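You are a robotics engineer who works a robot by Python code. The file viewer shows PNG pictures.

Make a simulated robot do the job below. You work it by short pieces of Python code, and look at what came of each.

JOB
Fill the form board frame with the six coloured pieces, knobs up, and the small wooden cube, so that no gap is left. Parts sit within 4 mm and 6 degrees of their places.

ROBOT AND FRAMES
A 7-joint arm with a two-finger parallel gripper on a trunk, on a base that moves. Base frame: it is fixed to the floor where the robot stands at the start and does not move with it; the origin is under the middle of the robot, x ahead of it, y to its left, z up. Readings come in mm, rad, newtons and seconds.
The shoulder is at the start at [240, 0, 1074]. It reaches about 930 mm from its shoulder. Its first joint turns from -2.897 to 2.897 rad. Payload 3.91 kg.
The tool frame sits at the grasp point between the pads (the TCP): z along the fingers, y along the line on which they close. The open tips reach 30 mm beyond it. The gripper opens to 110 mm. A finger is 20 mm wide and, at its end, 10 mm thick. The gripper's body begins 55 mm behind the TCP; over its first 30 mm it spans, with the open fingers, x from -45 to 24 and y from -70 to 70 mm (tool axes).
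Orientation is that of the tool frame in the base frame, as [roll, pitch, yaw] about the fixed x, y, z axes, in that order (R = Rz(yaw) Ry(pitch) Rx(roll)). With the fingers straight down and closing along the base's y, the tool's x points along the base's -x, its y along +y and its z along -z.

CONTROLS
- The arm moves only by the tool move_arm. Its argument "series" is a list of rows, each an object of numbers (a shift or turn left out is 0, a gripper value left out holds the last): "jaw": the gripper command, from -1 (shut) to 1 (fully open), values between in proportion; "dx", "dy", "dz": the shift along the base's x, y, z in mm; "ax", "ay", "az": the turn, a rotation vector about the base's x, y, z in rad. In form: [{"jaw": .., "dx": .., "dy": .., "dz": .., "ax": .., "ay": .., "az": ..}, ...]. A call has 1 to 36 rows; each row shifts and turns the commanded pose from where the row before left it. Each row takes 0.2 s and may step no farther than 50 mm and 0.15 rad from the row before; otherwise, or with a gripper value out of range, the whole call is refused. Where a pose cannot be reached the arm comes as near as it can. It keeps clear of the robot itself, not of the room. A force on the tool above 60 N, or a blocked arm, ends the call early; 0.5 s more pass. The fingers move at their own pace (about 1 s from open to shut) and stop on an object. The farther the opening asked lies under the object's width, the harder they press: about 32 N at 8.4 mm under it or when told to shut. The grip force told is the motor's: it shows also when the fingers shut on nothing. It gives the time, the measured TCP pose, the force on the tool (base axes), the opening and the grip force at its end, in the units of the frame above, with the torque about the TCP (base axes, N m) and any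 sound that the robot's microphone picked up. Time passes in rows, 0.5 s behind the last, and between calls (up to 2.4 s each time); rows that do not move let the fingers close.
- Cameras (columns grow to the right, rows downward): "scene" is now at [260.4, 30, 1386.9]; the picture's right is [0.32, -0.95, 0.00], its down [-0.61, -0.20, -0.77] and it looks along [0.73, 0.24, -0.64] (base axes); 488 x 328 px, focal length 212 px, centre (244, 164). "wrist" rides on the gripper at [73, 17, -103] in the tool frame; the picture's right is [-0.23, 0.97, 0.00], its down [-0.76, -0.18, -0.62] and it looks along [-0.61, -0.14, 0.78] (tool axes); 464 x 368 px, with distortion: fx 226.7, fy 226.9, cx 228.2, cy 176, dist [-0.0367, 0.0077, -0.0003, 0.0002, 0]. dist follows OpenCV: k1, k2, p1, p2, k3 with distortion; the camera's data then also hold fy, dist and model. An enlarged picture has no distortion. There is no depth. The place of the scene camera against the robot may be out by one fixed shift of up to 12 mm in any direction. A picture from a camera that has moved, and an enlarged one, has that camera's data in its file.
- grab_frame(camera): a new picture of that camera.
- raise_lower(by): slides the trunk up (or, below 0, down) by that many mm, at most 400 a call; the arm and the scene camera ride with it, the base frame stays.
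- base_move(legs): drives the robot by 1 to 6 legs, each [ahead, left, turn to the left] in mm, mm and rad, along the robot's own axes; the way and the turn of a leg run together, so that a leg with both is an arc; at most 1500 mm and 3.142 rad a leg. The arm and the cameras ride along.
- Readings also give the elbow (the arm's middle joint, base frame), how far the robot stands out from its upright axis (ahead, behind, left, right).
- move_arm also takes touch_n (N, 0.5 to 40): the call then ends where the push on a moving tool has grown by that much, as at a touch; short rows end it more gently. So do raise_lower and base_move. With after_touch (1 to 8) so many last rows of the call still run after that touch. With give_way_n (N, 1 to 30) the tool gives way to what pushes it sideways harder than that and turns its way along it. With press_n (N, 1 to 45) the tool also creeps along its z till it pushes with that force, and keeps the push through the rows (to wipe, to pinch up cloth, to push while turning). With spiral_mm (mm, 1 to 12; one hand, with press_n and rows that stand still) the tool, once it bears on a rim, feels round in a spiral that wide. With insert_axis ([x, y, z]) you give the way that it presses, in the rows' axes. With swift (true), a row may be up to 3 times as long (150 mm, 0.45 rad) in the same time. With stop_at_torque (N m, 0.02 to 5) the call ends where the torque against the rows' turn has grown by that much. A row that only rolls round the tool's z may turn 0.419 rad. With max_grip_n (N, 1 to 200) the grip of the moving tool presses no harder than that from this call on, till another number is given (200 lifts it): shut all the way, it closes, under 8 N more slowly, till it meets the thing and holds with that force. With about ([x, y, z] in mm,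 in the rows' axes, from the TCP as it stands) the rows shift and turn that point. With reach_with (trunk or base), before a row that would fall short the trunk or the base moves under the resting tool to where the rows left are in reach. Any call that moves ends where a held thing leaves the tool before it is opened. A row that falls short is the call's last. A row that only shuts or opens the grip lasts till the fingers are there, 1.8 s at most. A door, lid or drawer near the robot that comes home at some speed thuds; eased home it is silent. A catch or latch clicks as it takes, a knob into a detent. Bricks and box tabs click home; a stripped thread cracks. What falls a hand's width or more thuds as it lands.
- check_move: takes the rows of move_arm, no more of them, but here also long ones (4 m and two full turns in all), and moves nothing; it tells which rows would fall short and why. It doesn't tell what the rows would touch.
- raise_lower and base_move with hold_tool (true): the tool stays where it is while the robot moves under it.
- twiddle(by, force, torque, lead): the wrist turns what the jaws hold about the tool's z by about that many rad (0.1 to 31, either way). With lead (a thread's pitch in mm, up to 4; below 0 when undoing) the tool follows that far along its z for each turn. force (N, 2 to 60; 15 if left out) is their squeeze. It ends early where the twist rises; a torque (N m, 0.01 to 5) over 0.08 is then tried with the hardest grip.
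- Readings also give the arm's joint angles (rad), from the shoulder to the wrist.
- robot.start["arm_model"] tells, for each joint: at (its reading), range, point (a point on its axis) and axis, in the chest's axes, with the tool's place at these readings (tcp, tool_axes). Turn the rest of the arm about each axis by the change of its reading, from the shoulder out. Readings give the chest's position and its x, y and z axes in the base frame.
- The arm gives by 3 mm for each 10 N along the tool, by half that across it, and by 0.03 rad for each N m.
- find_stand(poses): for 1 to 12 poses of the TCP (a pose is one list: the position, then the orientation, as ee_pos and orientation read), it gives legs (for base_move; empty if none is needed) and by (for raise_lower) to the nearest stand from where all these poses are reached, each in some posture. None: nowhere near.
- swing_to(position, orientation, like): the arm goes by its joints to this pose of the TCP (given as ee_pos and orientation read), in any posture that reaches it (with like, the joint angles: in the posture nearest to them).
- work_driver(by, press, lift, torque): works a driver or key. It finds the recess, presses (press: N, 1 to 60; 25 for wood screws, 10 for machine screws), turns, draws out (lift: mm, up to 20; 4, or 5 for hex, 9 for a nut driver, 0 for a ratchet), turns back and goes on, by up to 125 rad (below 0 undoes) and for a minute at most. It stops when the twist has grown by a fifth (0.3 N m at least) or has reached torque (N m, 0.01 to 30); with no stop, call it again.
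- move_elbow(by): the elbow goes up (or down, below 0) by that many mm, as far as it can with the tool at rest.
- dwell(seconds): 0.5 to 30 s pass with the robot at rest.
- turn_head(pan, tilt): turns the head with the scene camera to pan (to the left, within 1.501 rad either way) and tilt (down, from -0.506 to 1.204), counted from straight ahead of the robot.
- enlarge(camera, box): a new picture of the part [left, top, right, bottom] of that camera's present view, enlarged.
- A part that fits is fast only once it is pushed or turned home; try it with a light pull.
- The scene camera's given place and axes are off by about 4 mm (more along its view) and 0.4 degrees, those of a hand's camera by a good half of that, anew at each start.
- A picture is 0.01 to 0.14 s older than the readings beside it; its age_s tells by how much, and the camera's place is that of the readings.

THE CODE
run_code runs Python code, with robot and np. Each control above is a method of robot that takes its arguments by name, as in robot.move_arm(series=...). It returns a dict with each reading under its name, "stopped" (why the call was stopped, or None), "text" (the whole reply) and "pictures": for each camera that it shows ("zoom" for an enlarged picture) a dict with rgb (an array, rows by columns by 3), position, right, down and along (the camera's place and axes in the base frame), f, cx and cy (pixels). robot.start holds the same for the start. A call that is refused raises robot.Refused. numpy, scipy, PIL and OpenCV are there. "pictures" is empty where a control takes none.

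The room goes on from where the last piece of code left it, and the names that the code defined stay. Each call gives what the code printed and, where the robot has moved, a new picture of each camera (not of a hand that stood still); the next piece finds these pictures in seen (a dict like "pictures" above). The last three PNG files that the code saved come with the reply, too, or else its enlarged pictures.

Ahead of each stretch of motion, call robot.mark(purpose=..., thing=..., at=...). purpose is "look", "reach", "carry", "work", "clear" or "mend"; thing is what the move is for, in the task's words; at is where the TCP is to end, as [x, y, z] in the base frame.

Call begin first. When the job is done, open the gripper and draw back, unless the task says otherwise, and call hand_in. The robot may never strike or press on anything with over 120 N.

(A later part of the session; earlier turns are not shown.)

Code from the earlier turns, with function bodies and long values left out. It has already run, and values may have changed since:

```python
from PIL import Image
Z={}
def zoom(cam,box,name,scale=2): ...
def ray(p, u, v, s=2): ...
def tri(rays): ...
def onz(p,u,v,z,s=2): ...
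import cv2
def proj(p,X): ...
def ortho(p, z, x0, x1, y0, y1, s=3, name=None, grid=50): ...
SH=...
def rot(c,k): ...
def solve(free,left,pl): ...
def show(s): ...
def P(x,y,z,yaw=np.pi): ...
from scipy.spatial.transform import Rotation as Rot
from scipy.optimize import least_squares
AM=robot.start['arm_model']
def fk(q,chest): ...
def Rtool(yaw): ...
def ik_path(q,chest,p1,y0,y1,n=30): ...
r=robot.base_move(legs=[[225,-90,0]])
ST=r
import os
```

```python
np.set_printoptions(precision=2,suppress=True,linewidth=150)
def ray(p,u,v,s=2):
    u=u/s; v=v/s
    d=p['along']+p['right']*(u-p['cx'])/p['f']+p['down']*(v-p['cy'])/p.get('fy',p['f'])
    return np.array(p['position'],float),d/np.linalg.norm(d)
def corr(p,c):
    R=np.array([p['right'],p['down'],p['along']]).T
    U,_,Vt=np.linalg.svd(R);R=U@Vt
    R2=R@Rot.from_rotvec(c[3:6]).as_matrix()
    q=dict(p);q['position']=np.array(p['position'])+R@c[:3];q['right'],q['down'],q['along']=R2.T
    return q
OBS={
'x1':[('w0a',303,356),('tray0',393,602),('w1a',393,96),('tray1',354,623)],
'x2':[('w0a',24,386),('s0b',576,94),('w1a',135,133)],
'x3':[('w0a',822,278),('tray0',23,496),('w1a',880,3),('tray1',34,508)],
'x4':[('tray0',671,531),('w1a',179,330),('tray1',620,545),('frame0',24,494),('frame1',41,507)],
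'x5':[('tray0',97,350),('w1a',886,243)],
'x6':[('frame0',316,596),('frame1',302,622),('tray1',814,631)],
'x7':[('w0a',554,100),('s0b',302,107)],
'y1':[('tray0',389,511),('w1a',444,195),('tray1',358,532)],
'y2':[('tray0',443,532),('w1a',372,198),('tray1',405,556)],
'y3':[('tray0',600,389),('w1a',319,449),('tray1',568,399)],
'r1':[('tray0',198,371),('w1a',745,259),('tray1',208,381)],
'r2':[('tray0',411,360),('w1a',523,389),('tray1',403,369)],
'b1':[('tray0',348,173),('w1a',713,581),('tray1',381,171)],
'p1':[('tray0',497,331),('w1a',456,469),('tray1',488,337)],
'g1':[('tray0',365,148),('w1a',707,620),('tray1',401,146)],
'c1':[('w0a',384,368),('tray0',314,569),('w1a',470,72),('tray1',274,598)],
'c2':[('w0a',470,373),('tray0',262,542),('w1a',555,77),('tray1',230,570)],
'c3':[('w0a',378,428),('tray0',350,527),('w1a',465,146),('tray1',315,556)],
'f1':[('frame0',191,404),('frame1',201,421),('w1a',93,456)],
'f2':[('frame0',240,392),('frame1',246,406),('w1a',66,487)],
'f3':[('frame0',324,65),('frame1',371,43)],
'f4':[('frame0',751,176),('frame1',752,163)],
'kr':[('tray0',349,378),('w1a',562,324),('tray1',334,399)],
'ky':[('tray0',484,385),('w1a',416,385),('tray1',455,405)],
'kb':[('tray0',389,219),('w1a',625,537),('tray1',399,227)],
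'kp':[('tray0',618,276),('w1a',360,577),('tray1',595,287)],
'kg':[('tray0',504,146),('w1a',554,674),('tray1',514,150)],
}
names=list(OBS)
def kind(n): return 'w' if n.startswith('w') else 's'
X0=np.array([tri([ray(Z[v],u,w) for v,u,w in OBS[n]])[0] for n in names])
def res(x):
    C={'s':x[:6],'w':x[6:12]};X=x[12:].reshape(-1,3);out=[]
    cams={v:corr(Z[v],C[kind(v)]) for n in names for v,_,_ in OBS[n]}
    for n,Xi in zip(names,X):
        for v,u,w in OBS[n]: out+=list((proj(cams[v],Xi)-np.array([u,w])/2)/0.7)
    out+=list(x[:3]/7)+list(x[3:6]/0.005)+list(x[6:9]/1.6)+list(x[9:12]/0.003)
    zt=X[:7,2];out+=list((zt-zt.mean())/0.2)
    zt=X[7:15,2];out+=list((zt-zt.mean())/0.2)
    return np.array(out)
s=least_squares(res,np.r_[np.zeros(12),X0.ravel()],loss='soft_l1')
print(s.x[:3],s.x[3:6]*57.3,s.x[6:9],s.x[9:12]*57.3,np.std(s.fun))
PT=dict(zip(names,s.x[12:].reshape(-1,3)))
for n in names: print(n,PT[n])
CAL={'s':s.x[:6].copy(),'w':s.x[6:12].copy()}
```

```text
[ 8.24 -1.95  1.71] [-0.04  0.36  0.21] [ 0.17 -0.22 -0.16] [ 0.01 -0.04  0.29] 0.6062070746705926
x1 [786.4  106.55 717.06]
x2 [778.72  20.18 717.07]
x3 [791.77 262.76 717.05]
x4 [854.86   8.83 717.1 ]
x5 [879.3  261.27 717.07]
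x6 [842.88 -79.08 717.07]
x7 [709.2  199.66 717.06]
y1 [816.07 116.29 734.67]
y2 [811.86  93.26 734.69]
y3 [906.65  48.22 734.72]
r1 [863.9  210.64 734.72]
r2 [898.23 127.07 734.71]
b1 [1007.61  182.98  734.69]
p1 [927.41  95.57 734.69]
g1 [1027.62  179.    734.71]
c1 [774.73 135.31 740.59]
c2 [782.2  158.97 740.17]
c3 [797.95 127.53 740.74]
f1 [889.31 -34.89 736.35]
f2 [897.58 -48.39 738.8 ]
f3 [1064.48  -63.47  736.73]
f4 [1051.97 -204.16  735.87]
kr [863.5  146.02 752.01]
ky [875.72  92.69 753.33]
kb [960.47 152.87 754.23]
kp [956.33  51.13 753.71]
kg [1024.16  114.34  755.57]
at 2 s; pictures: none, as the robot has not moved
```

```python
from scipy import ndimage as ndi
def outline(cells,c,g):
    S=set(cells);E={}
    for (i,j) in S:
        if (i,j-1) not in S: E[(i,j)]=(i+1,j)
        if (i+1,j) not in S: E[(i+1,j)]=(i+1,j+1)
        if (i,j+1) not in S: E[(i+1,j+1)]=(i,j+1)
        if (i-1,j) not in S: E[(i,j+1)]=(i,j)
    s=min(E);L=[s]
    while E[L[-1]]!=s: L.append(E[L[-1]])
    L=np.array(L,float);out=[]
    for k in range(len(L)):
        a=L[k]-L[k-1];b=L[(k+1)%len(L)]-L[k]
        if abs(a@b)<0.5:
            na=np.array([-a[1],a[0]]);nb=np.array([-b[1],b[0]])
            out.append((L[k]-0.5)*c+g*(na+nb))
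    return np.array(out)   # CCW in (col,row)
def toW(L,x,y,z,th):
    # local (col,row): row along azimuth th, col to its right
    L=np.atleast_2d(L);er=np.array([np.cos(th),np.sin(th)]);ec=np.array([np.sin(th),-np.cos(th)])
    xy=np.array([x,y])+L[:,:1]*ec+L[:,1:2]*er
    return np.c_[xy,np.full(len(L),z)]
def segs_of(V): return [(V[k],V[(k+1)%len(V)]) for k in range(len(V))]
def smooth(p):
    if 'sm' not in p: p['sm']=cv2.GaussianBlur(p['rgb'].astype(np.float32),(0,0),0.8)
    return p['sm']
def samp(im,uv):
    uv=(uv-0.5).astype(np.float32);sh=uv.shape[:-1]
    u=uv.reshape(1,-1,2) if len(sh)!=2 else uv
    return np.stack([ndi.map_coordinates(im[...,k],[uv[...,1],uv[...,0]],order=1,mode='nearest') for k in range(3)],-1)
def chroma(c):
    c=np.asarray(c,float);return c/(np.linalg.norm(c,axis=-1,keepdims=True)+1e-6)
COL={'green':(35,80,35),'orange':(160,75,15),'blue':(30,55,100),'purple':(80,38,90),'red':(135,30,22),'yellow':(155,110,15),'cube':(150,112,80),'wood':(120,80,42)}
def find_edges(p,cam,segs,Rmm,col=None,occ=None,step=2.0,margin=2.0,ctol=0.16,mingrad=2.0):
    im=smooth(p);H,W=im.shape[:2];out=[]
    for k,(a,b) in enumerate(segs):
        L=np.linalg.norm(b-a)
        if L<2*margin+0.1: continue
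        ts=np.linspace(margin/L,1-margin/L,max(2,int(L/step)))
        X=a+ts[:,None]*(b-a)
        if ((X-cam['position'])@cam['along']).min()<20: continue
        uv=proj(cam,X);d=uv[-1]-uv[0];d/=np.linalg.norm(d);n=np.array([-d[1],d[0]])
        e=(b-a)/L
        if abs(e[2])<0.5:
            inw=np.array([-e[1],e[0],0]); 
            if (proj(cam,X[0]+inw)-uv[0])@n>0: n=-n   # n points to the right-hand (outer) side
        for t,x,u in zip(ts,X,uv):
            if occ is not None and occ(cam['position'],x): continue
            pxmm=cam['f']/((x-cam['position'])@cam['along'])
            R=max(2.5,Rmm*pxmm)
            if not(R+3<u[0]<W-R-3 and R+3<u[1]<H-R-3): continue
            ss=np.arange(-R-1,R+1.01,0.25);w=np.linspace(-1,1,5)*max(1,0.7*pxmm)
            pr=samp(im,u+ss[:,None,None]*n+w[None,:,None]*d).mean(1)
            gr=np.linalg.norm(pr[8:]-pr[:-8],axis=1)/2;s2=ss[4:-4]
            pk=[i for i in range(1,len(gr)-1) if gr[i]>=gr[i-1] and gr[i]>gr[i+1] and gr[i]>mingrad]
            best=None
            for i in pk:
                if col is not None:
                    ci=samp(im,(u+(s2[i]-max(2.5,0.8*pxmm))*n)[None])[0]
                    if np.linalg.norm(chroma(ci)-chroma(col))>ctol: continue
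                sc=gr[i]**0.5*np.exp(-0.5*(s2[i]/R)**2*2)
                if best is None or sc>best[0]: best=(sc,i)
            if best is None: continue
            i=best[1];lo=i;hi=i
            while lo>0 and gr[lo-1]>0.6*gr[i] and gr[lo-1]<=gr[lo]: lo-=1
            while hi<len(gr)-1 and gr[hi+1]>0.6*gr[i] and gr[hi+1]<=gr[hi]: hi+=1
            ww=gr[lo:hi+1]-0.6*gr[i];s0=(ww*s2[lo:hi+1]).sum()/ww.sum()
            out.append((k,t,*(u+s0*n),*n,pxmm))
    return np.array(out).reshape(-1,7)
def edge_res(cam,segs,E):
    if len(E)==0: return np.zeros(0)
    A=np.array([s[0] for s in segs]);B=np.array([s[1] for s in segs]);k=E[:,0].astype(int)
    X=A[k]+E[:,1:2]*(B[k]-A[k])
    return ((proj(cam,X)-E[:,2:4])*E[:,4:6]).sum(1)/E[:,6]    # mm
def cyl_occ(cx,cy,z0,z1,rad):
    def f(o,x):
        if x[2]>z1: return False
        d=o-x;s0=max(0,(z0-x[2])/d[2]);s1=(z1-x[2])/d[2]
        a=x[:2]-np.array([cx,cy]);s=np.clip(-(a@d[:2])/(d[:2]@d[:2]),s0,s1)
        return np.linalg.norm(a+s*d[:2])<rad
    return f
def overlay(p,cam,segl,name,E=None,s=2):
    im=cv2.resize(p['rgb'],None,fx=s,fy=s,interpolation=cv2.INTER_CUBIC)
    for a,b in segl:
        uv=(proj(cam,np.array([a,b]))*s-0.5)*16
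        if np.abs(uv).max()<1e6: cv2.line(im,tuple(uv[0].astype(int)),tuple(uv[1].astype(int)),(0,255,255),1,cv2.LINE_AA,4)
    if E is not None:
        for e in E: cv2.circle(im,(int((e[2]*s-0.5)*16),int((e[3]*s-0.5)*16)),20,(255,0,255),-1,cv2.LINE_AA,4)
    if name: Image.fromarray(im).save(name+'.png')
    return im
def cam_of(n): return corr(Z[n],CAL[kind(n)])
PO={'red':[863.5,146,-0.12],'yellow':[875.7,92.7,-0.14],'blue':[960.5,152.9,-0.12],'purple':[956.3,51.1,-0.12],'green':[1024.2,114.3,-0.12]}
o=onz(cam_of('tray1'),688,172,754);PO['orange']=[o[0],o[1],-0.15]
def psegs(n,po,z,c,g): return segs_of(toW(outline(SH[n],c,g),po[0],po[1],z,po[2]))
c,g,zt=25.2,0.7,734.7
views=['tray0','tray1','w1a','tray1b','tray1c']
for Rmm in (3,2,1.2,1):
    ED={(v,n):find_edges(Z[v],cam_of(v),psegs(n,PO[n],zt,c,g),Rmm,COL[n],cyl_occ(*PO[n][:2],zt,zt+21,8.5)) for v in views for n in PO}
    def res(x):
        C={'s':x[:6],'w':x[6:12]};c,g,zt=x[12:15];out=[]
        cams={v:corr(Z[v],C[kind(v)]) for v in views}
        for i,n in enumerate(PO):
            sg=psegs(n,x[15+3*i:18+3*i],zt,c,g)
            for v in views: out.append(edge_res(cams[v],sg,ED[v,n])/0.4)
        out+=[x[:3]/7,x[3:6]/0.005,x[6:9]/1.6,x[9:12]/0.003]
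        return np.concatenate(out)
    s=least_squares(res,np.r_[CAL['s'],CAL['w'],c,g,zt,np.ravel(list(PO.values()))],loss='soft_l1',x_scale='jac')
    x=s.x;CAL={'s':x[:6].copy(),'w':x[6:12].copy()};c,g,zt=x[12:15]
    for i,n in enumerate(PO): PO[n]=list(x[15+3*i:18+3*i])
    print(Rmm,x[:3],x[3:6]*57.3,x[6:9],x[9:12]*57.3,c,g,zt,np.std(s.fun)*0.4)
for n in PO: print(n,np.array(PO[n])*[1,1,57.3])
for v in ['tray1','w1a']: overlay(Z[v],cam_of(v),sum([psegs(n,PO[n],zt,c,g) for n in PO],[]),'ov_'+v,np.vstack([ED[v,n] for n in PO]))
```

```text
3 [ 2.3  -6.84  4.44] [-0.09  0.52  0.04] [-0.07 -0.31 -0.16] [-0.24  0.45  0.33] 25.674589946811828 0.46449864937927626 739.0659581316851 0.9527703050247829
2 [ 1.27 -7.22  2.97] [-0.34  0.61 -0.14] [-0.09 -0.29 -0.09] [0.04 0.22 0.04] 25.60983105571672 0.4642246574453105 737.6334600678974 0.28854994218298646
1.2 [ 1.47 -6.25  2.68] [-0.33  0.61 -0.14] [-0.07 -0.27 -0.08] [ 0.12  0.16 -0.02] 25.60482753225976 0.4671855318871705 737.1321789655177 0.21459653520217037
1 [ 1.39 -6.22  2.73] [-0.33  0.61 -0.14] [-0.08 -0.27 -0.08] [ 0.12  0.18 -0.01] 25.60314832293076 0.46563834263629145 737.1281539012256 0.21857226758231596
red [861.12 147.38 -10.56]
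yellow [874.57  94.57 -10.57]
blue [960.04 154.76 -10.53]
purple [955.59  53.38 -10.48]
green [1024.48  116.49  -10.39]
orange [1039.03   28.05  -14.48]
at 2 s; pictures: ov_tray1.png, ov_w1a.png
```

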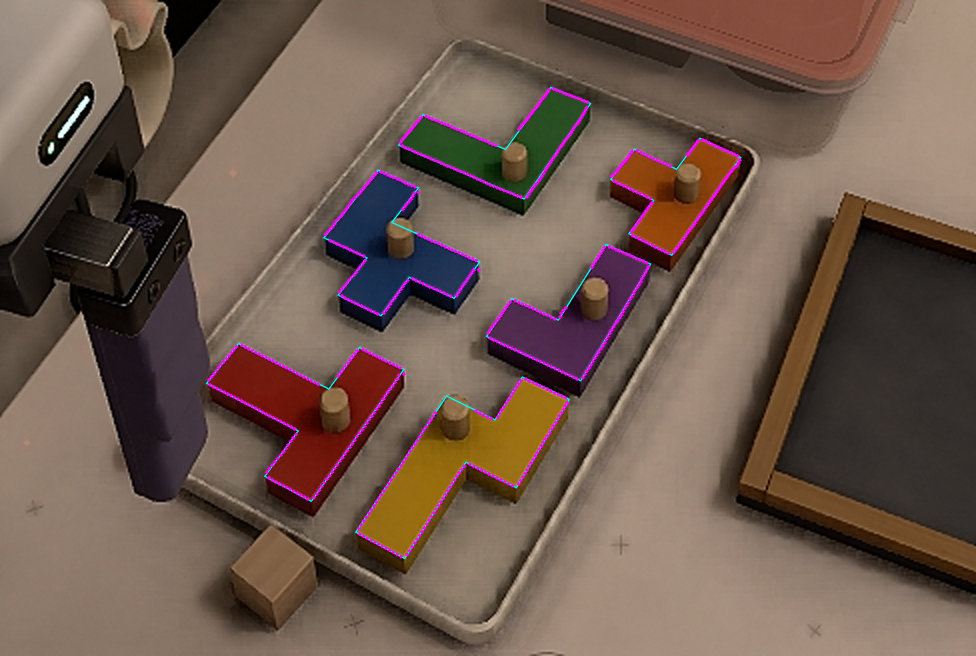

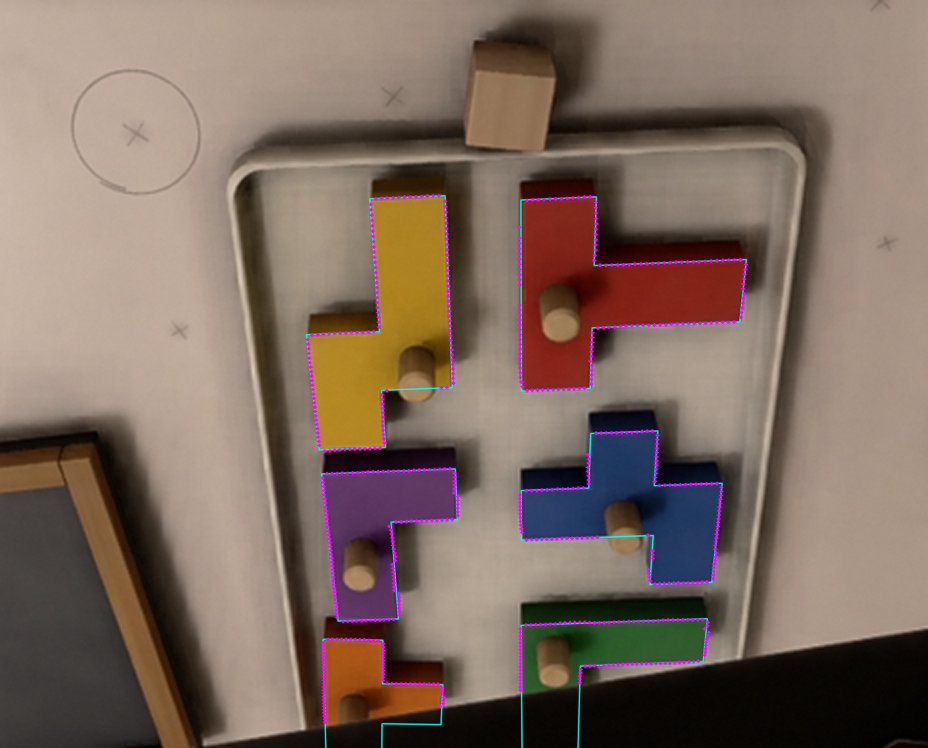

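```python
def rect(w,h): return np.array([[-w/2,-h/2],[w/2,-h/2],[w/2,h/2],[-w/2,h/2]])
def fsegs(F):
    x,y,z,th,W,H,t,b=F
    outer=toW(rect(W+2*t,H+2*t),x,y,z,th)
    L=np.array([[-W/2,-H/2],[W/2-b,-H/2],[W/2-b,-H/2+b],[W/2,-H/2+b],[W/2,H/2],[-W/2,H/2]])[::-1]
    return segs_of(outer)+segs_of(toW(L,x,y,z,th))
cm=cam_of('frame1')
q=np.array([onz(cm,*uv,738) for uv in [(246,406),(643,551),(714,175),(365,66)]]);print(q)
ctr=q.mean(0);d=q[3]-q[0]+q[2]-q[1]
FR=np.array([ctr[0],ctr[1],738,np.arctan2(d[1],d[0]),np.linalg.norm(q[1]-q[0]),np.linalg.norm(q[3]-q[0]),12,25.6]);print(FR)
fv=['frame0','frame1','w1f']
for Rmm in (3,2,1.2,1):
    ED={v:find_edges(Z[v],cam_of(v),fsegs(FR),Rmm,COL['wood'],ctol=0.12) for v in fv}
    s=least_squares(lambda F:np.concatenate([edge_res(cam_of(v),fsegs(F),ED[v])/0.3 for v in fv]),FR,loss='soft_l1',x_scale='jac');FR=s.x
    print(FR,FR[3]*57.3,np.std(s.fun)*0.3)
overlay(Z['frame1'],cam_of('frame1'),fsegs(FR),'ov_f',ED['frame1'])
cm=cam_of('w1a')
q=np.array([onz(cm,*uv,743) for uv in [(555,77),(470,72),(465,146),(545,151)]]);print(q)
d=q[3]-q[0]+q[2]-q[1];CU=np.array([*q.mean(0),np.arctan2(d[1],d[0]),24.5])
def csegs(C): return segs_of(toW(rect(C[4],C[4]),*C[:4]))
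cv_=['w1a','w0a','tray1b','tray0']
for Rmm in (2,1.5,1):
    ED={v:find_edges(Z[v],cam_of(v),csegs(CU),Rmm,COL['cube'],ctol=0.1) for v in cv_}
    s=least_squares(lambda F:np.concatenate([edge_res(cam_of(v),csegs(F),ED[v])/0.3 for v in cv_]),CU,loss='soft_l1',x_scale='jac');CU=s.x
    print(CU,CU[3]*57.3,np.std(s.fun)*0.3)
overlay(Z['tray1b'],cam_of('tray1b'),csegs(CU),'ov_c',ED['tray1b']);
for n in names: print(n,tri([ray(cam_of(v),u,w) for v,u,w in OBS[n]]))
```

```text
[[ 898.65  -45.87  738.  ]
 [ 888.33 -173.8   738.  ]
 [1042.29 -188.83  738.  ]
 [1052.41  -60.52  738.  ]]
[ 970.42 -117.25  738.     -0.1   128.34  154.45   12.     25.6 ]
[ 969.14 -117.59  739.35   -0.09  129.41  154.93   11.6    25.78] -5.2928593680663045 0.304603523647705
[ 969.12 -117.59  739.37   -0.09  129.41  154.93   11.6    25.78] -5.290484735345595 0.21232067643967564
[ 969.12 -117.59  739.37   -0.09  129.41  154.93   11.6    25.78] -5.290747145324404 0.20739595296625432
[ 969.12 -117.59  739.37   -0.09  129.41  154.93   11.6    25.78] -5.290646972622748 0.2073946190438172
[[780.14 160.32 743.  ]
 [772.65 135.35 743.  ]
 [796.03 128.79 743.  ]
 [803.46 153.05 743.  ]]
[788.7  144.98 741.73  -0.33  24.67] -18.75749540339461 0.4516073652931102
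[788.81 145.04 741.58  -0.33  24.66] -18.779068645725253 0.43513447385217613
[788.89 145.1  741.46  -0.33  24.7 ] -18.791520608416402 0.44276213339673337
x1 (array([785.96, 108.54, 717.07]), [0.8423400306461511, 0.5413361476186933, 1.0167131181211269, 0.26263812342802245])
x2 (array([778.62,  22.29, 717.48]), [1.045087831779461, 0.6656302778928257, 1.1302565362296337])
x3 (array([791.08, 264.7 , 715.85]), [0.7292617764795509, 0.8002857657029965, 0.612081617402353, 0.5844648049891985])
x4 (array([853.3 ,  11.02, 719.96]), [0.21584995098592213, 0.12217600717092039, 0.09571096249879092, 0.08792306655009548, 0.2824395735442451])
x5 (array([875.72, 262.28, 719.59]), [0.21432083481986275, 0.21432083481977263])
x6 (array([841.83, -76.83, 720.18]), [0.04946160797192259, 0.21081491035567326, 0.23285167886042568])
x7 (array([710.81, 201.54, 713.9 ]), [0.4285150495720186, 0.42851504957198894])
y1 (array([815.26, 118.12, 735.23]), [0.40164873531280865, 0.36311438398764084, 0.3975798127735181])
y2 (array([810.7 ,  95.07, 736.29]), [0.8197213951955442, 0.6441025466468544, 0.7501353594816473])
y3 (array([904.03,  50.65, 738.07]), [0.1626623956153565, 0.17427242928825476, 0.33337453275752327])
r1 (array([860.81, 211.77, 737.81]), [0.26076522823394654, 0.7831699936169606, 0.6670670356226143])
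r2 (array([896.01, 128.95, 736.91]), [0.24165534386316356, 0.4395304616557965, 0.27624512261242784])
b1 (array([1008.31,  185.63,  732.43]), [0.4838541049539481, 0.3359630287655928, 0.4071596434097666])
p1 (array([926.68,  97.77, 734.99]), [0.5786055843154502, 0.2704113486046711, 0.3605858533672386])
g1 (array([1025.69,  181.25,  735.28]), [0.7519698417071161, 0.46062402216866355, 0.6901334628984628])
c1 (array([773.96, 137.29, 741.12]), [0.9385454034469728, 0.7166115550192902, 2.118472183363101, 1.3794449505695878])
c2 (array([781.37, 160.89, 739.83]), [0.774905778889025, 0.4387764101639372, 0.5851726575045512, 0.30348055832362136])
c3 (array([797.35, 129.64, 740.78]), [0.7130382430419742, 0.6773445712495575, 1.0612917295225464, 0.10532929655926135])
f1 (array([888.76, -32.5 , 737.83]), [0.6554446960835053, 0.42558209756340265, 0.705476097708311])
f2 (array([897.31, -46.  , 740.33]), [0.22523364920696878, 0.12506557069371477, 0.3159626720003598])
f3 (array([1063.76,  -60.96,  738.55]), [0.04520054210132785, 0.0452005421011616])
f4 (array([1051.19, -201.53,  739.1 ]), [0.019197168767560793, 0.019197168767530956])
kr (array([861.39, 147.76, 754.16]), [0.4062408217078729, 0.5016772157743843, 0.3730467146051136])
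ky (array([874.  ,  94.82, 755.34]), [0.2596674402531947, 0.9995078406344647, 0.82061582651994])
kb (array([959.34, 155.19, 754.55]), [0.5178139649180684, 1.1996831949084243, 0.7934206299884791])
kp (array([955.4 ,  53.6 , 754.69]), [0.305016222050491, 0.7722127951478819, 0.5425214318776918])
kg (array([1023.93,  116.98,  755.18]), [0.43136990606050707, 1.0261914637444858, 0.7115638334001111])
at 2 s; pictures: ov_f.png, ov_c.png
```

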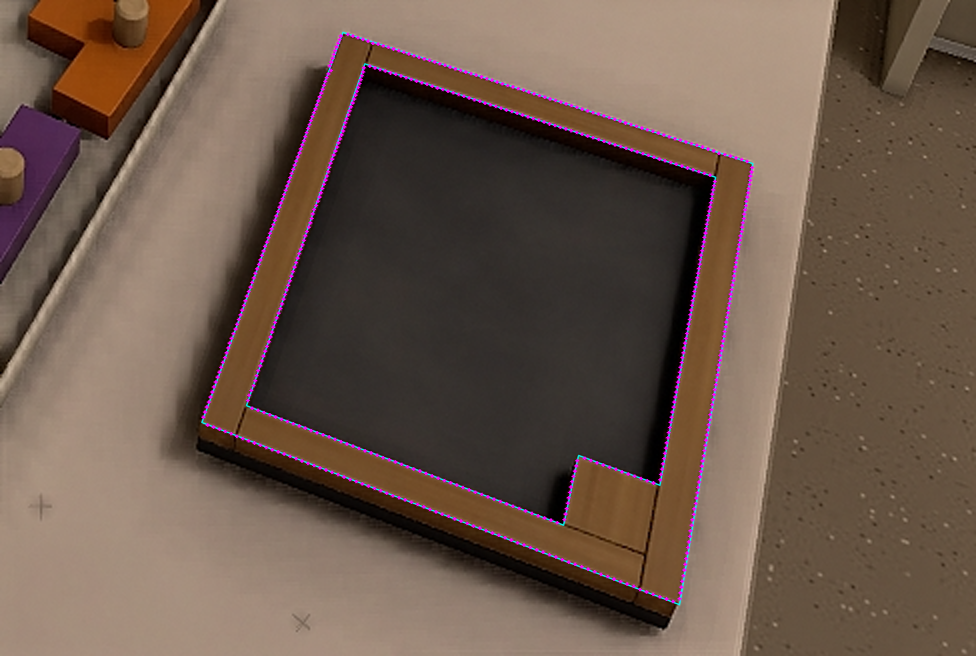

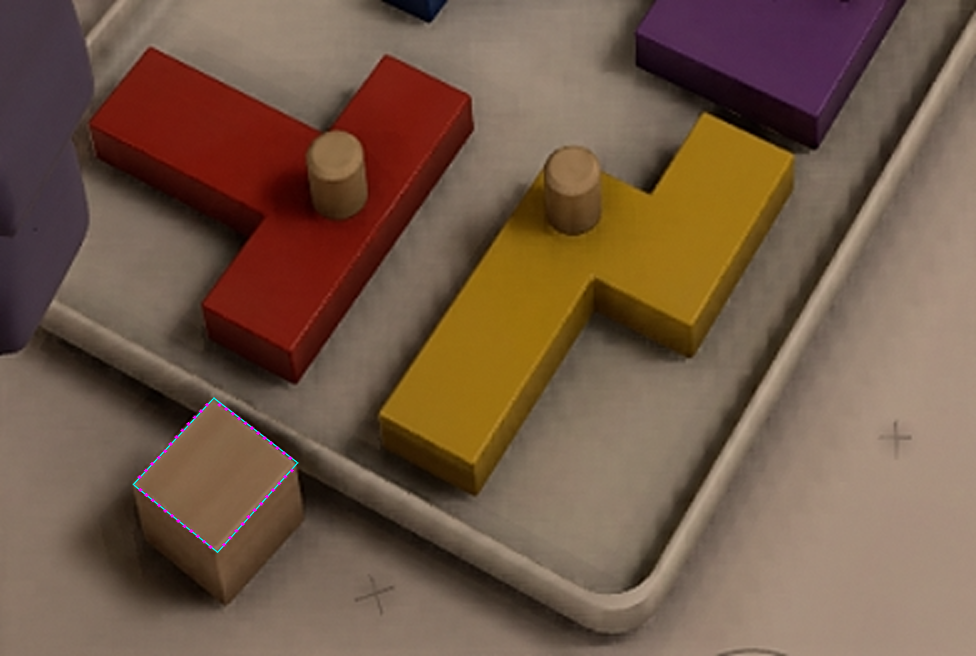

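```python
def tool_of(r): return np.array(r['ee_pos'],float),Rot.from_euler('xyz',r['orientation']).as_matrix()
zoom('wrist',[110,130,180,190],'wfL',2);zoom('wrist',[290,95,360,155],'wfR',2)
t,R=tool_of(ST)
for n,sg in (('wfL',-1),('wfR',1)):
    V=np.array([[-10,55*sg,30],[10,55*sg,30],[10,55*sg,10],[-10,55*sg,10]])@R.T+t
    overlay(Z[n],corr(Z[n],np.zeros(6)),segs_of(V),n)
p=Z['wfL'];print(R.T@(p['position']-t),R.T@p['right'],R.T@p['down'],R.T@p['along'])
```

```text
wfL {'position': array([ 596.6,  160.7, 1173.4]), 'right': array([ 0.23,  0.97, -0.  ]), 'down': array([ 0.76, -0.18,  0.62]), 'along': array([ 0.61, -0.14, -0.78]), 'f': 1397.6, 'cx': 749.2, 'cy': 286.4, 'age_s': 0.136} (374, 464, 3)
wfR {'position': array([ 596.6,  160.7, 1173.4]), 'right': array([ 0.23,  0.97, -0.  ]), 'down': array([ 0.76, -0.18,  0.62]), 'along': array([ 0.61, -0.14, -0.78]), 'f': 1387.6, 'cx': -367.3, 'cy': 502.6, 'age_s': 0.136} (374, 464, 3)
[  71.72   17.14 -104.78] [-0.23  0.97  0.  ] [-0.76 -0.18 -0.62] [-0.61 -0.14  0.78]
at 2 s; pictures: wfL.png, wfR.png
```

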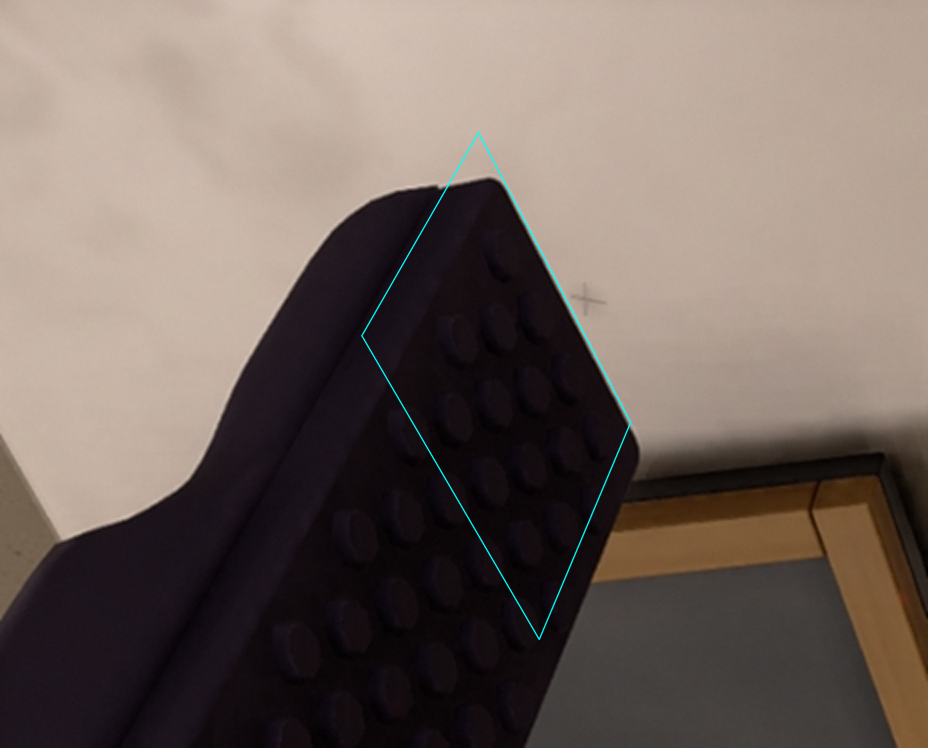

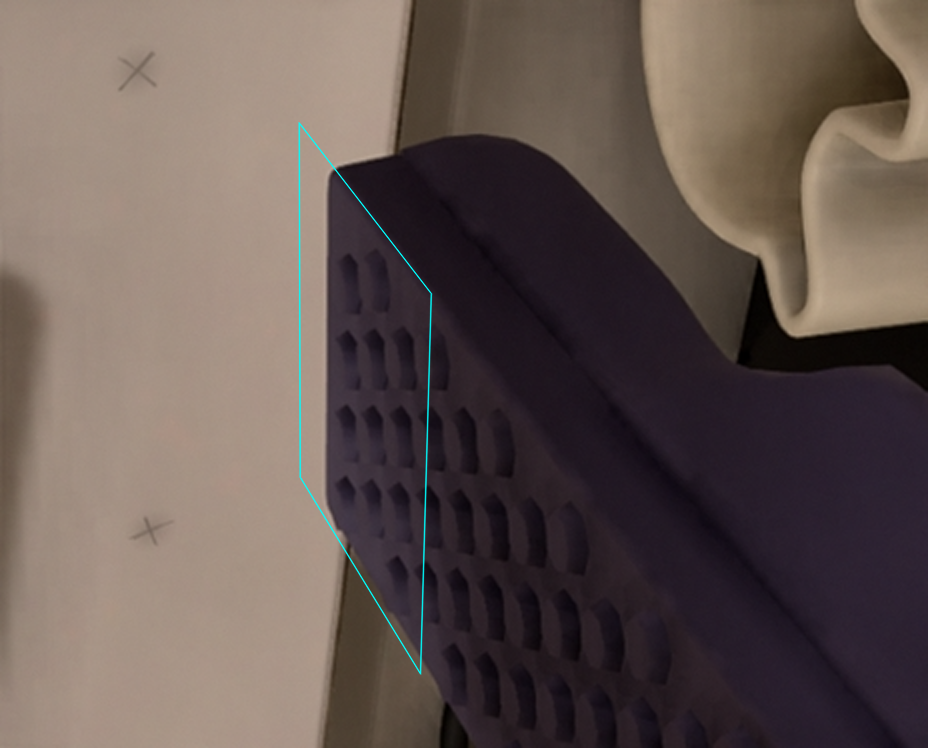

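```python
FT=[('wfL',(10,-55,30),(497,174)),('wfL',(-10,-55,30),(643,447)),('wfR',(10,55,30),(329,170)),('wfR',(-10,55,30),(327,512))]
tS,RS=tool_of(ST)
def fres(c): return np.concatenate([(proj(corr(Z[v],c),RS@np.array(X)+tS)-np.array(uv)/2)/8 for v,X,uv in FT])
s=least_squares(lambda c:np.r_[fres(c)/0.4,c[:3]/2.5,c[3:]/0.003],np.zeros(6));print(s.x[:3],s.x[3:]*57.3,fres(s.x))
pc=corr(Z['wfL'],s.x);print(RS.T@(pc['position']-tS))
CAL['w'][:3]=s.x[:3]
for n in ['wfL','wfR']: os.remove(n+'.png')
D=np.pi/180
CMD={'p':tS.copy(),'yaw':np.pi}
def path(way,vmax=40,wmax=0.13,jaw=None,ease=True):
    """way: list of (xyz,yaw); rounded polyline, eased at both ends -> rows"""
    Pn=np.array([np.r_[CMD['p'],CMD['yaw']]]+[np.r_[p,y] for p,y in way])
    L=np.array([max(np.linalg.norm(d[:3])/vmax,abs(d[3])/wmax,1e-6) for d in np.diff(Pn,axis=0)]);S=np.r_[0,np.cumsum(L)]
    n=max(1,int(np.ceil(S[-1]+(1.5 if ease and S[-1]>0.6 else 0))))
    v=np.ones(n)
    if ease and n>=3: v[0]=0.45;v[-1]=0.3;v[-2]=0.75
    s=np.r_[0,np.cumsum(v)]/v.sum()*S[-1]
    Q=np.stack([np.interp(s,S,Pn[:,k]) for k in range(4)],1)
    rows=[dict(dx=float(d[0]),dy=float(d[1]),dz=float(d[2]),az=float(d[3])) for d in np.diff(Q,axis=0)]
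    if jaw is not None: rows[0]['jaw']=jaw
    return rows
def run(rows,**k):
    global LAST
    r=robot.move_arm(series=rows,**k);LAST=r
    for w in rows:
        CMD['p']=CMD['p']+np.array([w.get('dx',0),w.get('dy',0),w.get('dz',0)]);CMD['yaw']+=w.get('az',0)
    t,R=tool_of(r);e=Rot.from_matrix(R@Rtool(CMD['yaw']).T).as_rotvec()
    print('t',r['time_s'],'stop',r['stopped'],'pos',t,'err',t-CMD['p'],'rot err deg',e/D,'F',r['contact_force'],'T',r['wrist_torque'],'gap',r['finger_gap'],r['gripper_force'],'elbow',r['elbow'],'q',r['joint angles'])
    if r['stopped'] or 'sound' in r['text'] or 'short' in r['text']: print(r['text'])
    return r
def jaw(mm): return mm/55-1
rows=path([((PO['blue'][0]-25,PO['blue'][1],850),208*D),((PO['blue'][0],PO['blue'][1],812),210*D)],jaw=jaw(32))
print(len(rows),robot.check_move(series=rows)['text'])
```

```text
[-1.15 -2.12  0.52] [-0.01  0.01 -0.08] [-0.05 -0.38  0.26  0.57 -0.11 -0.4  -0.09  0.24]
[  73.28   16.33 -103.06]
12 every row is in reach
at 2 s; pictures: scene, wrist
```

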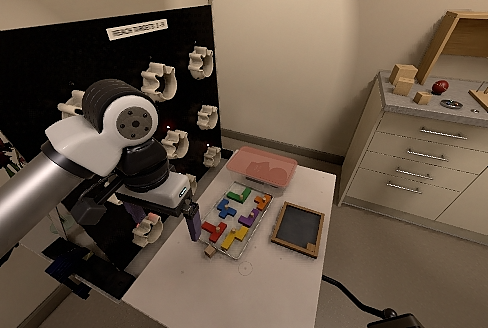

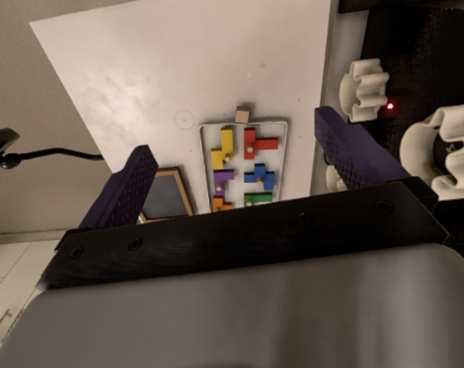

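```python
robot.mark(purpose='reach',thing='blue piece',at=[PO['blue'][0],PO['blue'][1],770])
r=run(rows)
```

```text
t 5.1 stop None pos [961.3 155.1 811.6] err [ 1.26  0.34 -0.4 ] rot err deg [ 0.15  0.15 -0.29] F [0.5, 0.1, -0.1] T [0.0, 0.01, 0.0] gap 31.9 0.1 elbow [613.2, 242.5, 1066.8] q [-1.262, 1.564, 1.71, 1.607, 1.585, 1.435, 2.274]
at 5 s; pictures: scene, wrist
```

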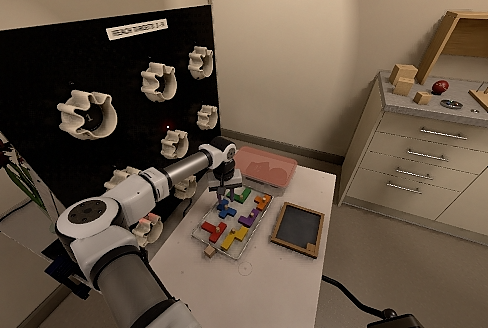

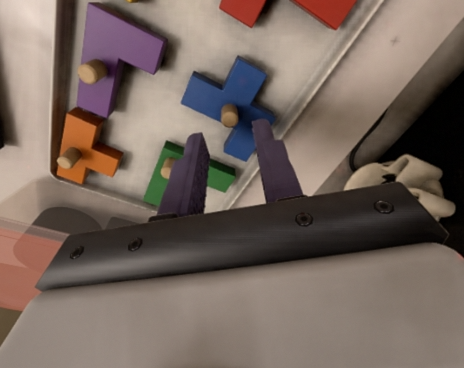

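```python
def zq(cam,box,name):
    p=robot.enlarge(camera=cam,box=[int(b) for b in box])['pictures']['zoom'];Z[name]=p;return p
STAND={}
def snap(tag,boxes):
    STAND[tag]=tool_of(LAST);out=[]
    for i,b in enumerate(boxes):
        zq('wrist',b,f'{tag}_{i}');out.append(f'{tag}_{i}')
    return out
v2=snap('w2',[[165,45,300,165],[50,0,200,120],[45,95,245,210],[200,0,370,60]])
t,R=tool_of(LAST);p=Z['w2_0'];print(R.T@(p['position']-t),R.T@p['right']*100,R.T@p['along']*100)
t,R=tool_of(ST);p=Z['wfL'];print(R.T@(p['position']-t),R.T@p['right']*100,R.T@p['along']*100)
def hand_occ(t,R,gap):
    # boxes in the tool frame: fingers and body
    B=[([-13,gap/2-1.5,0],[13,gap/2+13,31.5]),([-13,-gap/2-13,0],[13,-gap/2+1.5,31.5]),
       ([-16,gap/2-1.5,-56],[16,gap/2+20,3]),([-16,-gap/2-20,-56],[16,-gap/2+1.5,3]),([-47,-80,-120],[27,80,-53])]
    B=np.array(B,float)
    def f(o,x):
        a=R.T@(o-t);d=R.T@(x-o);d=np.where(np.abs(d)<1e-9,1e-9,d)
        t0=(B[:,0]-a)/d;t1=(B[:,1]-a)/d
        lo=np.minimum(t0,t1).max(1);hi=np.maximum(t0,t1).min(1)
        return bool(((lo<hi)&(lo<1)&(hi>0)).any())
    return f
def anyocc(fs): return lambda o,x: any(f(o,x) for f in fs)
HO={'w2':hand_occ(*STAND['w2'],32)}
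def stand_of(v): return v.split('_')[0] if '_' in v else {'tray0':'s0','frame0':'s0','s0b':'s0','tray1':'s1','tray1b':'s1','tray1c':'s1','frame1':'s1','w1a':'w1','w1f':'w1','w0a':'w0'}[v]
DEL={}
def cam_of(v): return corr(Z[v],CAL[kind(v)]+DEL.get(stand_of(v),np.zeros(6)))
views=['tray0','tray1','w1a','tray1b','tray1c']+v2
sts=sorted({stand_of(v) for v in views})
for Rmm in (4,2.5,1.2,1):
    ED={(v,n):find_edges(Z[v],cam_of(v),psegs(n,PO[n],zt,c,g),Rmm,COL[n],anyocc([cyl_occ(*PO[n][:2],zt,zt+21,8.5)]+([HO[stand_of(v)]] if stand_of(v) in HO else []))) for v in views for n in PO}
    def res(x):
        C={'s':x[:6],'w':x[6:12]};c,g,zt=x[12:15];out=[];dl=dict(zip(sts,x[33:].reshape(-1,6)))
        cams={v:corr(Z[v],C[kind(v)]+dl[stand_of(v)]) for v in views}
        for i,n in enumerate(PO):
            sg=psegs(n,x[15+3*i:18+3*i],zt,c,g)
            for v in views: out.append(edge_res(cams[v],sg,ED[v,n])/(0.3 if '_' in v else 0.8))
        out+=[x[:3]/7,x[3:6]/0.005,x[6:9]/2.5,x[9:12]/0.003,fres(C['w'])/0.4]
        for d in dl.values(): out+=[d[:3]/0.3,d[3:]/0.001]
        return np.concatenate(out)
    s=least_squares(res,np.r_[CAL['s'],CAL['w'],c,g,zt,np.ravel(list(PO.values())),np.ravel([DEL.get(k,np.zeros(6)) for k in sts])],loss='soft_l1',x_scale='jac')
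    x=s.x;CAL={'s':x[:6].copy(),'w':x[6:12].copy()};c,g,zt=x[12:15];DEL.update(zip(sts,x[33:].reshape(-1,6)))
    for i,n in enumerate(PO): PO[n]=list(x[15+3*i:18+3*i])
    print(Rmm,x[:3],x[3:6]*57.3,x[6:9],x[9:12]*57.3,c,g,zt,np.std(s.fun))
for n in PO: print(n,np.array(PO[n])*[1,1,57.3])
for k in sts: print(k,DEL[k]*[1,1,1,57,57,57])
for v in v2[:3]: overlay(Z[v],cam_of(v),sum([psegs(n,PO[n],zt,c,g) for n in PO],[]),'ov_'+v,np.vstack([ED[v,n] for n in PO]))
```

```text
[  73.75   17.99 -103.16] [-22.61  97.41  -0.01] [-60.72 -14.08  78.2 ]
[  71.72   17.14 -104.78] [-22.85  97.36   0.16] [-60.61 -14.37  78.22]
4 [ 3.86 -2.28  3.38] [-0.23  0.42 -0.09] [-2.   -1.86  0.52] [ 0.1   0.27 -0.02] 25.55871836871233 0.5526466362578866 735.8961985040619 0.7389478593729834
2.5 [ 4.24 -2.91  3.61] [-0.28  0.39 -0.08] [-1.88 -1.68  0.56] [ 0.17  0.24 -0.02] 25.55508669853064 0.5680334200395821 736.0737179367586 0.4930344696106885
1.2 [ 4.28 -3.12  3.62] [-0.29  0.39 -0.08] [-1.8  -1.68  0.56] [ 0.17  0.21 -0.03] 25.540411915097984 0.5599899626264779 736.1364816416946 0.45238318458626114
1 [ 4.22 -3.06  3.61] [-0.29  0.4  -0.08] [-1.7  -1.69  0.57] [ 0.16  0.18 -0.04] 25.555516964105347 0.5712446346074865 736.1717891854048 0.39780478627590965
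red [858.88 146.8  -10.5 ]
yellow [872.21  94.13 -10.48]
blue [957.41 154.53 -10.36]
purple [952.87  52.97 -10.48]
green [1021.67  116.46  -10.45]
orange [1036.19   28.08  -14.36]
s0 [ 0.12 -0.04  0.1   0.01  0.03  0.  ]
s1 [-0.11  0.04 -0.1  -0.01 -0.02 -0.01]
w1 [ 0.01 -0.09 -0.09  0.05  0.08 -0.01]
w2 [-0.07  0.06  0.07 -0.02 -0.05  0.01]
at 5 s; pictures: ov_w2_0.png, ov_w2_1.png, ov_w2_2.png
```

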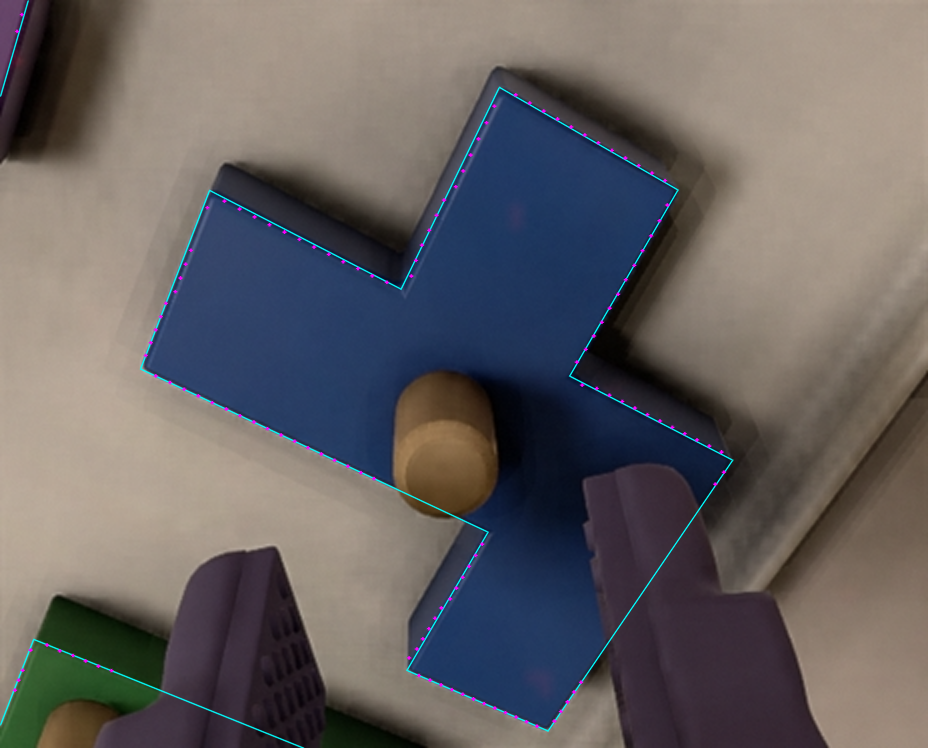

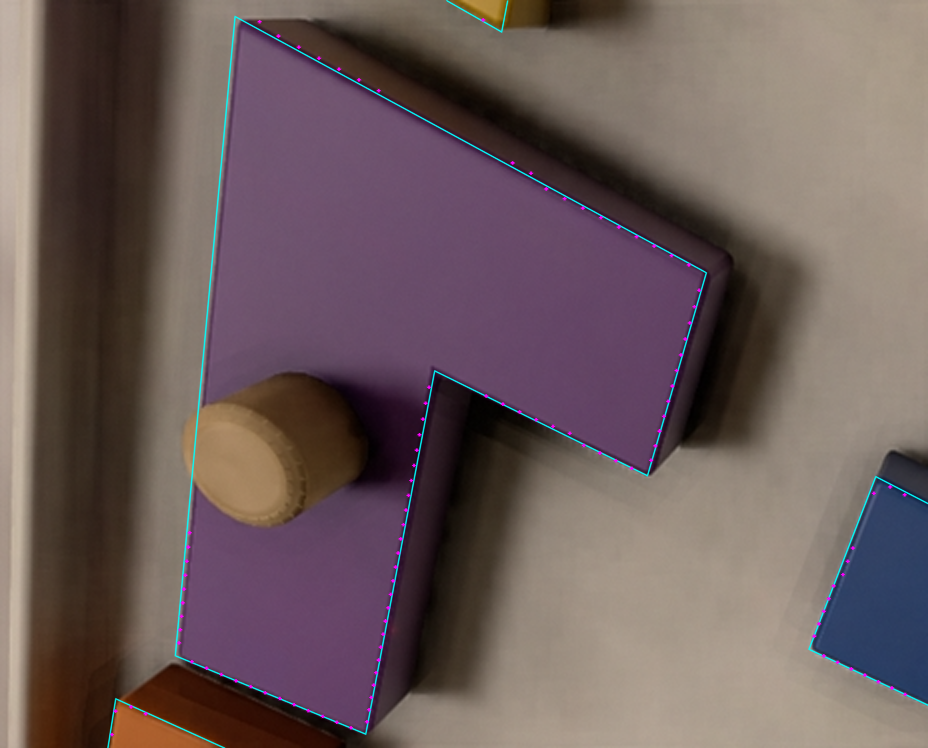

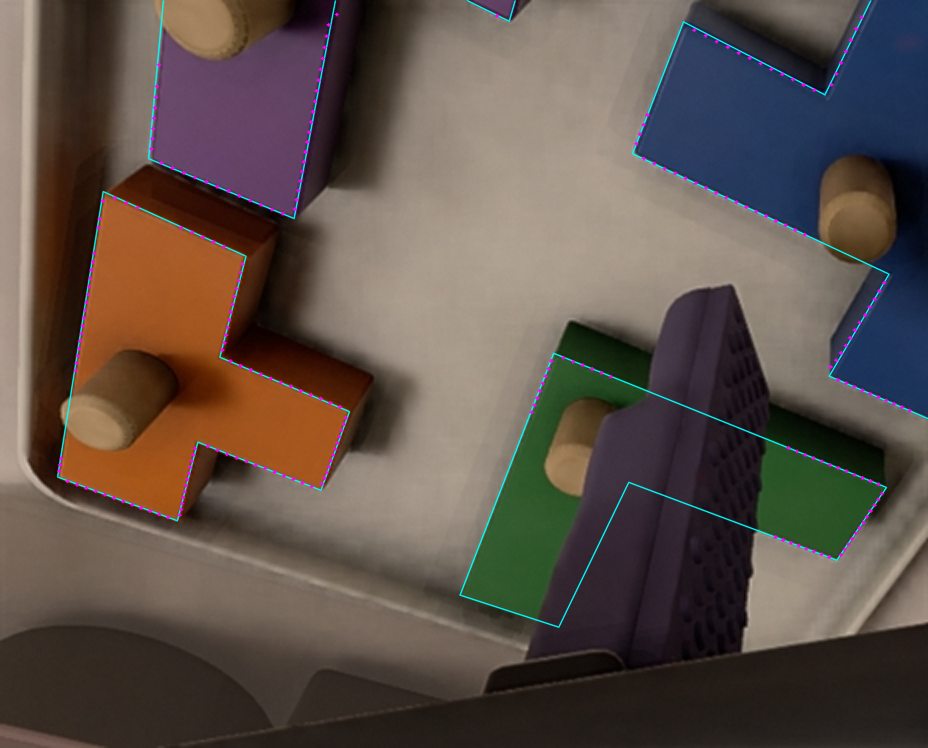

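```python
pc=corr(Z['wfL'],CAL['w']);Rc=np.array([pc['right'],pc['down'],pc['along']]).T
Mp=RS.T@(pc['position']-tS);MR=RS.T@Rc;print(Mp,MR*100)
def true_tool(cam):
    Rc=np.array([cam['right'],cam['down'],cam['along']]).T;R=Rc@MR.T
    return cam['position']-R@Mp,R
def yawof(R,near=None):
    y=np.arctan2(R[1,0],R[0,0]);near=CMD['yaw'] if near is None else near
    return y+2*np.pi*np.round((near-y)/(2*np.pi))
cm=cam_of('w2_0');t,R=true_tool(cm);print('true tool',t,yawof(R)/D,R[:,2]/D,'read',LAST['ee_pos'])
def circ(x,y,z,r,n=24):
    a=np.arange(n)*2*np.pi/n;return segs_of(np.c_[x+r*np.cos(a),y+r*np.sin(a),np.full(n,z)])
for v,n,uv in (('w2_0','blue',(446,469)),('w2_1','purple',(237,467))):
    o,d=ray(cam_of(v),*uv);s_=((np.array(PO[n][:2])-o[:2])@d[:2])/(d[:2]@d[:2]);print(n,o+s_*d,PO[n][:2],zt)
sg=circ(*PO['blue'][:2],zt,6.5)+circ(*PO['blue'][:2],zt+19,6.5)
for sgn in (1,-1): sg+=segs_of(np.array([[-10,16*sgn,30],[10,16*sgn,30],[10,16*sgn,10],[-10,16*sgn,10]])@R.T+t)
sg+=psegs('blue',PO['blue'],zt-14,c,g)
overlay(Z['w2_0'],cm,sg,'ov');
p=zq('wrist',[178,66,222,112],'wz');overlay(p,corr(p,CAL['w']+DEL['w2']),[],'ov2');
```

```text
[  73.06   15.7  -103.28] [[-22.62 -76.36 -60.47]
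 [ 97.41 -17.75 -14.01]
 [ -0.03 -62.07  78.4 ]]
true tool [959.22 155.08 810.03] 209.81858121163074 [ -0.13   0.23 -57.3 ] read [961.3, 155.1, 811.6]
blue [957.35 154.72 752.79] [np.float64(957.4095604168831), np.float64(154.52807380730724)] 736.1717891854048
purple [952.83  52.94 753.98] [np.float64(952.8665509443204), np.float64(52.96505852331761)] 736.1717891854048
at 5 s; pictures: ov.png, ov2.png
```

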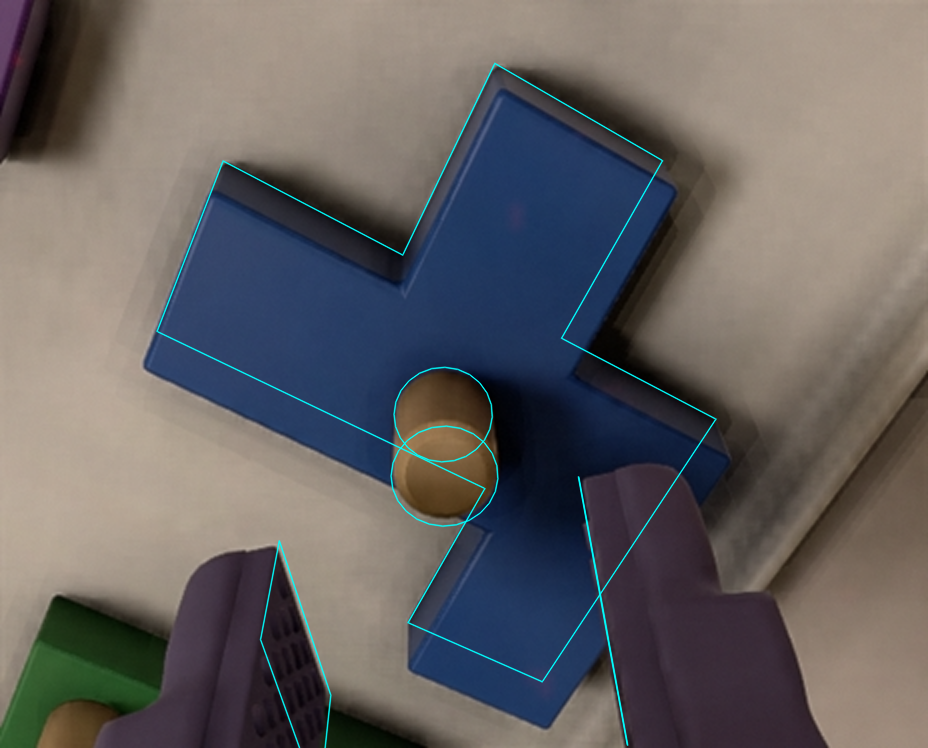

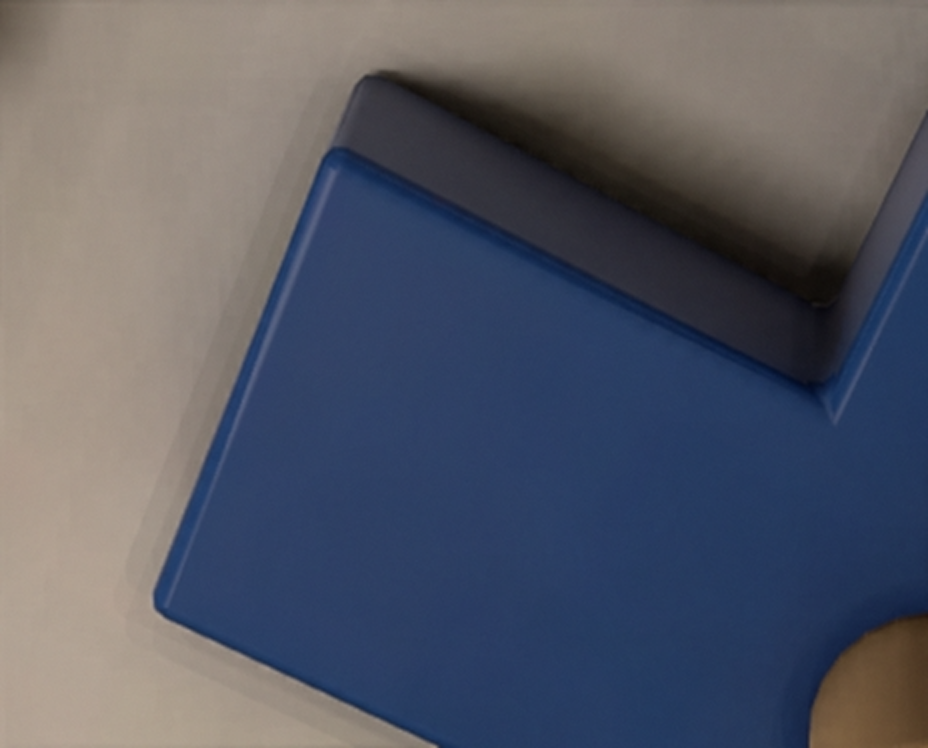

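```python
d=np.array([PO['blue'][0],PO['blue'][1],zt+33.3])-t
rows=path([(CMD['p']+d*[1,1,0.5],CMD['yaw']),(CMD['p']+d,CMD['yaw'])],vmax=20)+[{},{'jaw':-1}]
print(rows)
r=run(rows)
```

```text
[{'dx': -0.6519773709195533, 'dy': -0.19885980383031665, 'dz': -7.284197820610757, 'az': 0.0}, {'dx': -1.1630182617395803, 'dy': -0.3547325316742729, 'dz': -16.20105706084769, 'az': 0.0}, {'dx': 0.0, 'dy': 0.0, 'dz': -12.193367687618093, 'az': 0.0}, {'dx': 0.0, 'dy': 0.0, 'dz': -4.8773470750472825, 'az': 0.0}, {}, {'jaw': -1}]
t 7.1 stop None pos [959.5 155.7 772.7] err [1.28 1.5  1.26] rot err deg [ 0.15  0.15 -0.29] F [-0.2, 1.5, 0.2] T [-0.02, 0.0, 0.03] gap 11.5 31.9 elbow [614.3, 242.9, 1045.8] q [-1.257, 1.517, 1.761, 1.592, 1.632, 1.384, 2.276]
at 7 s; pictures: scene, wrist
```

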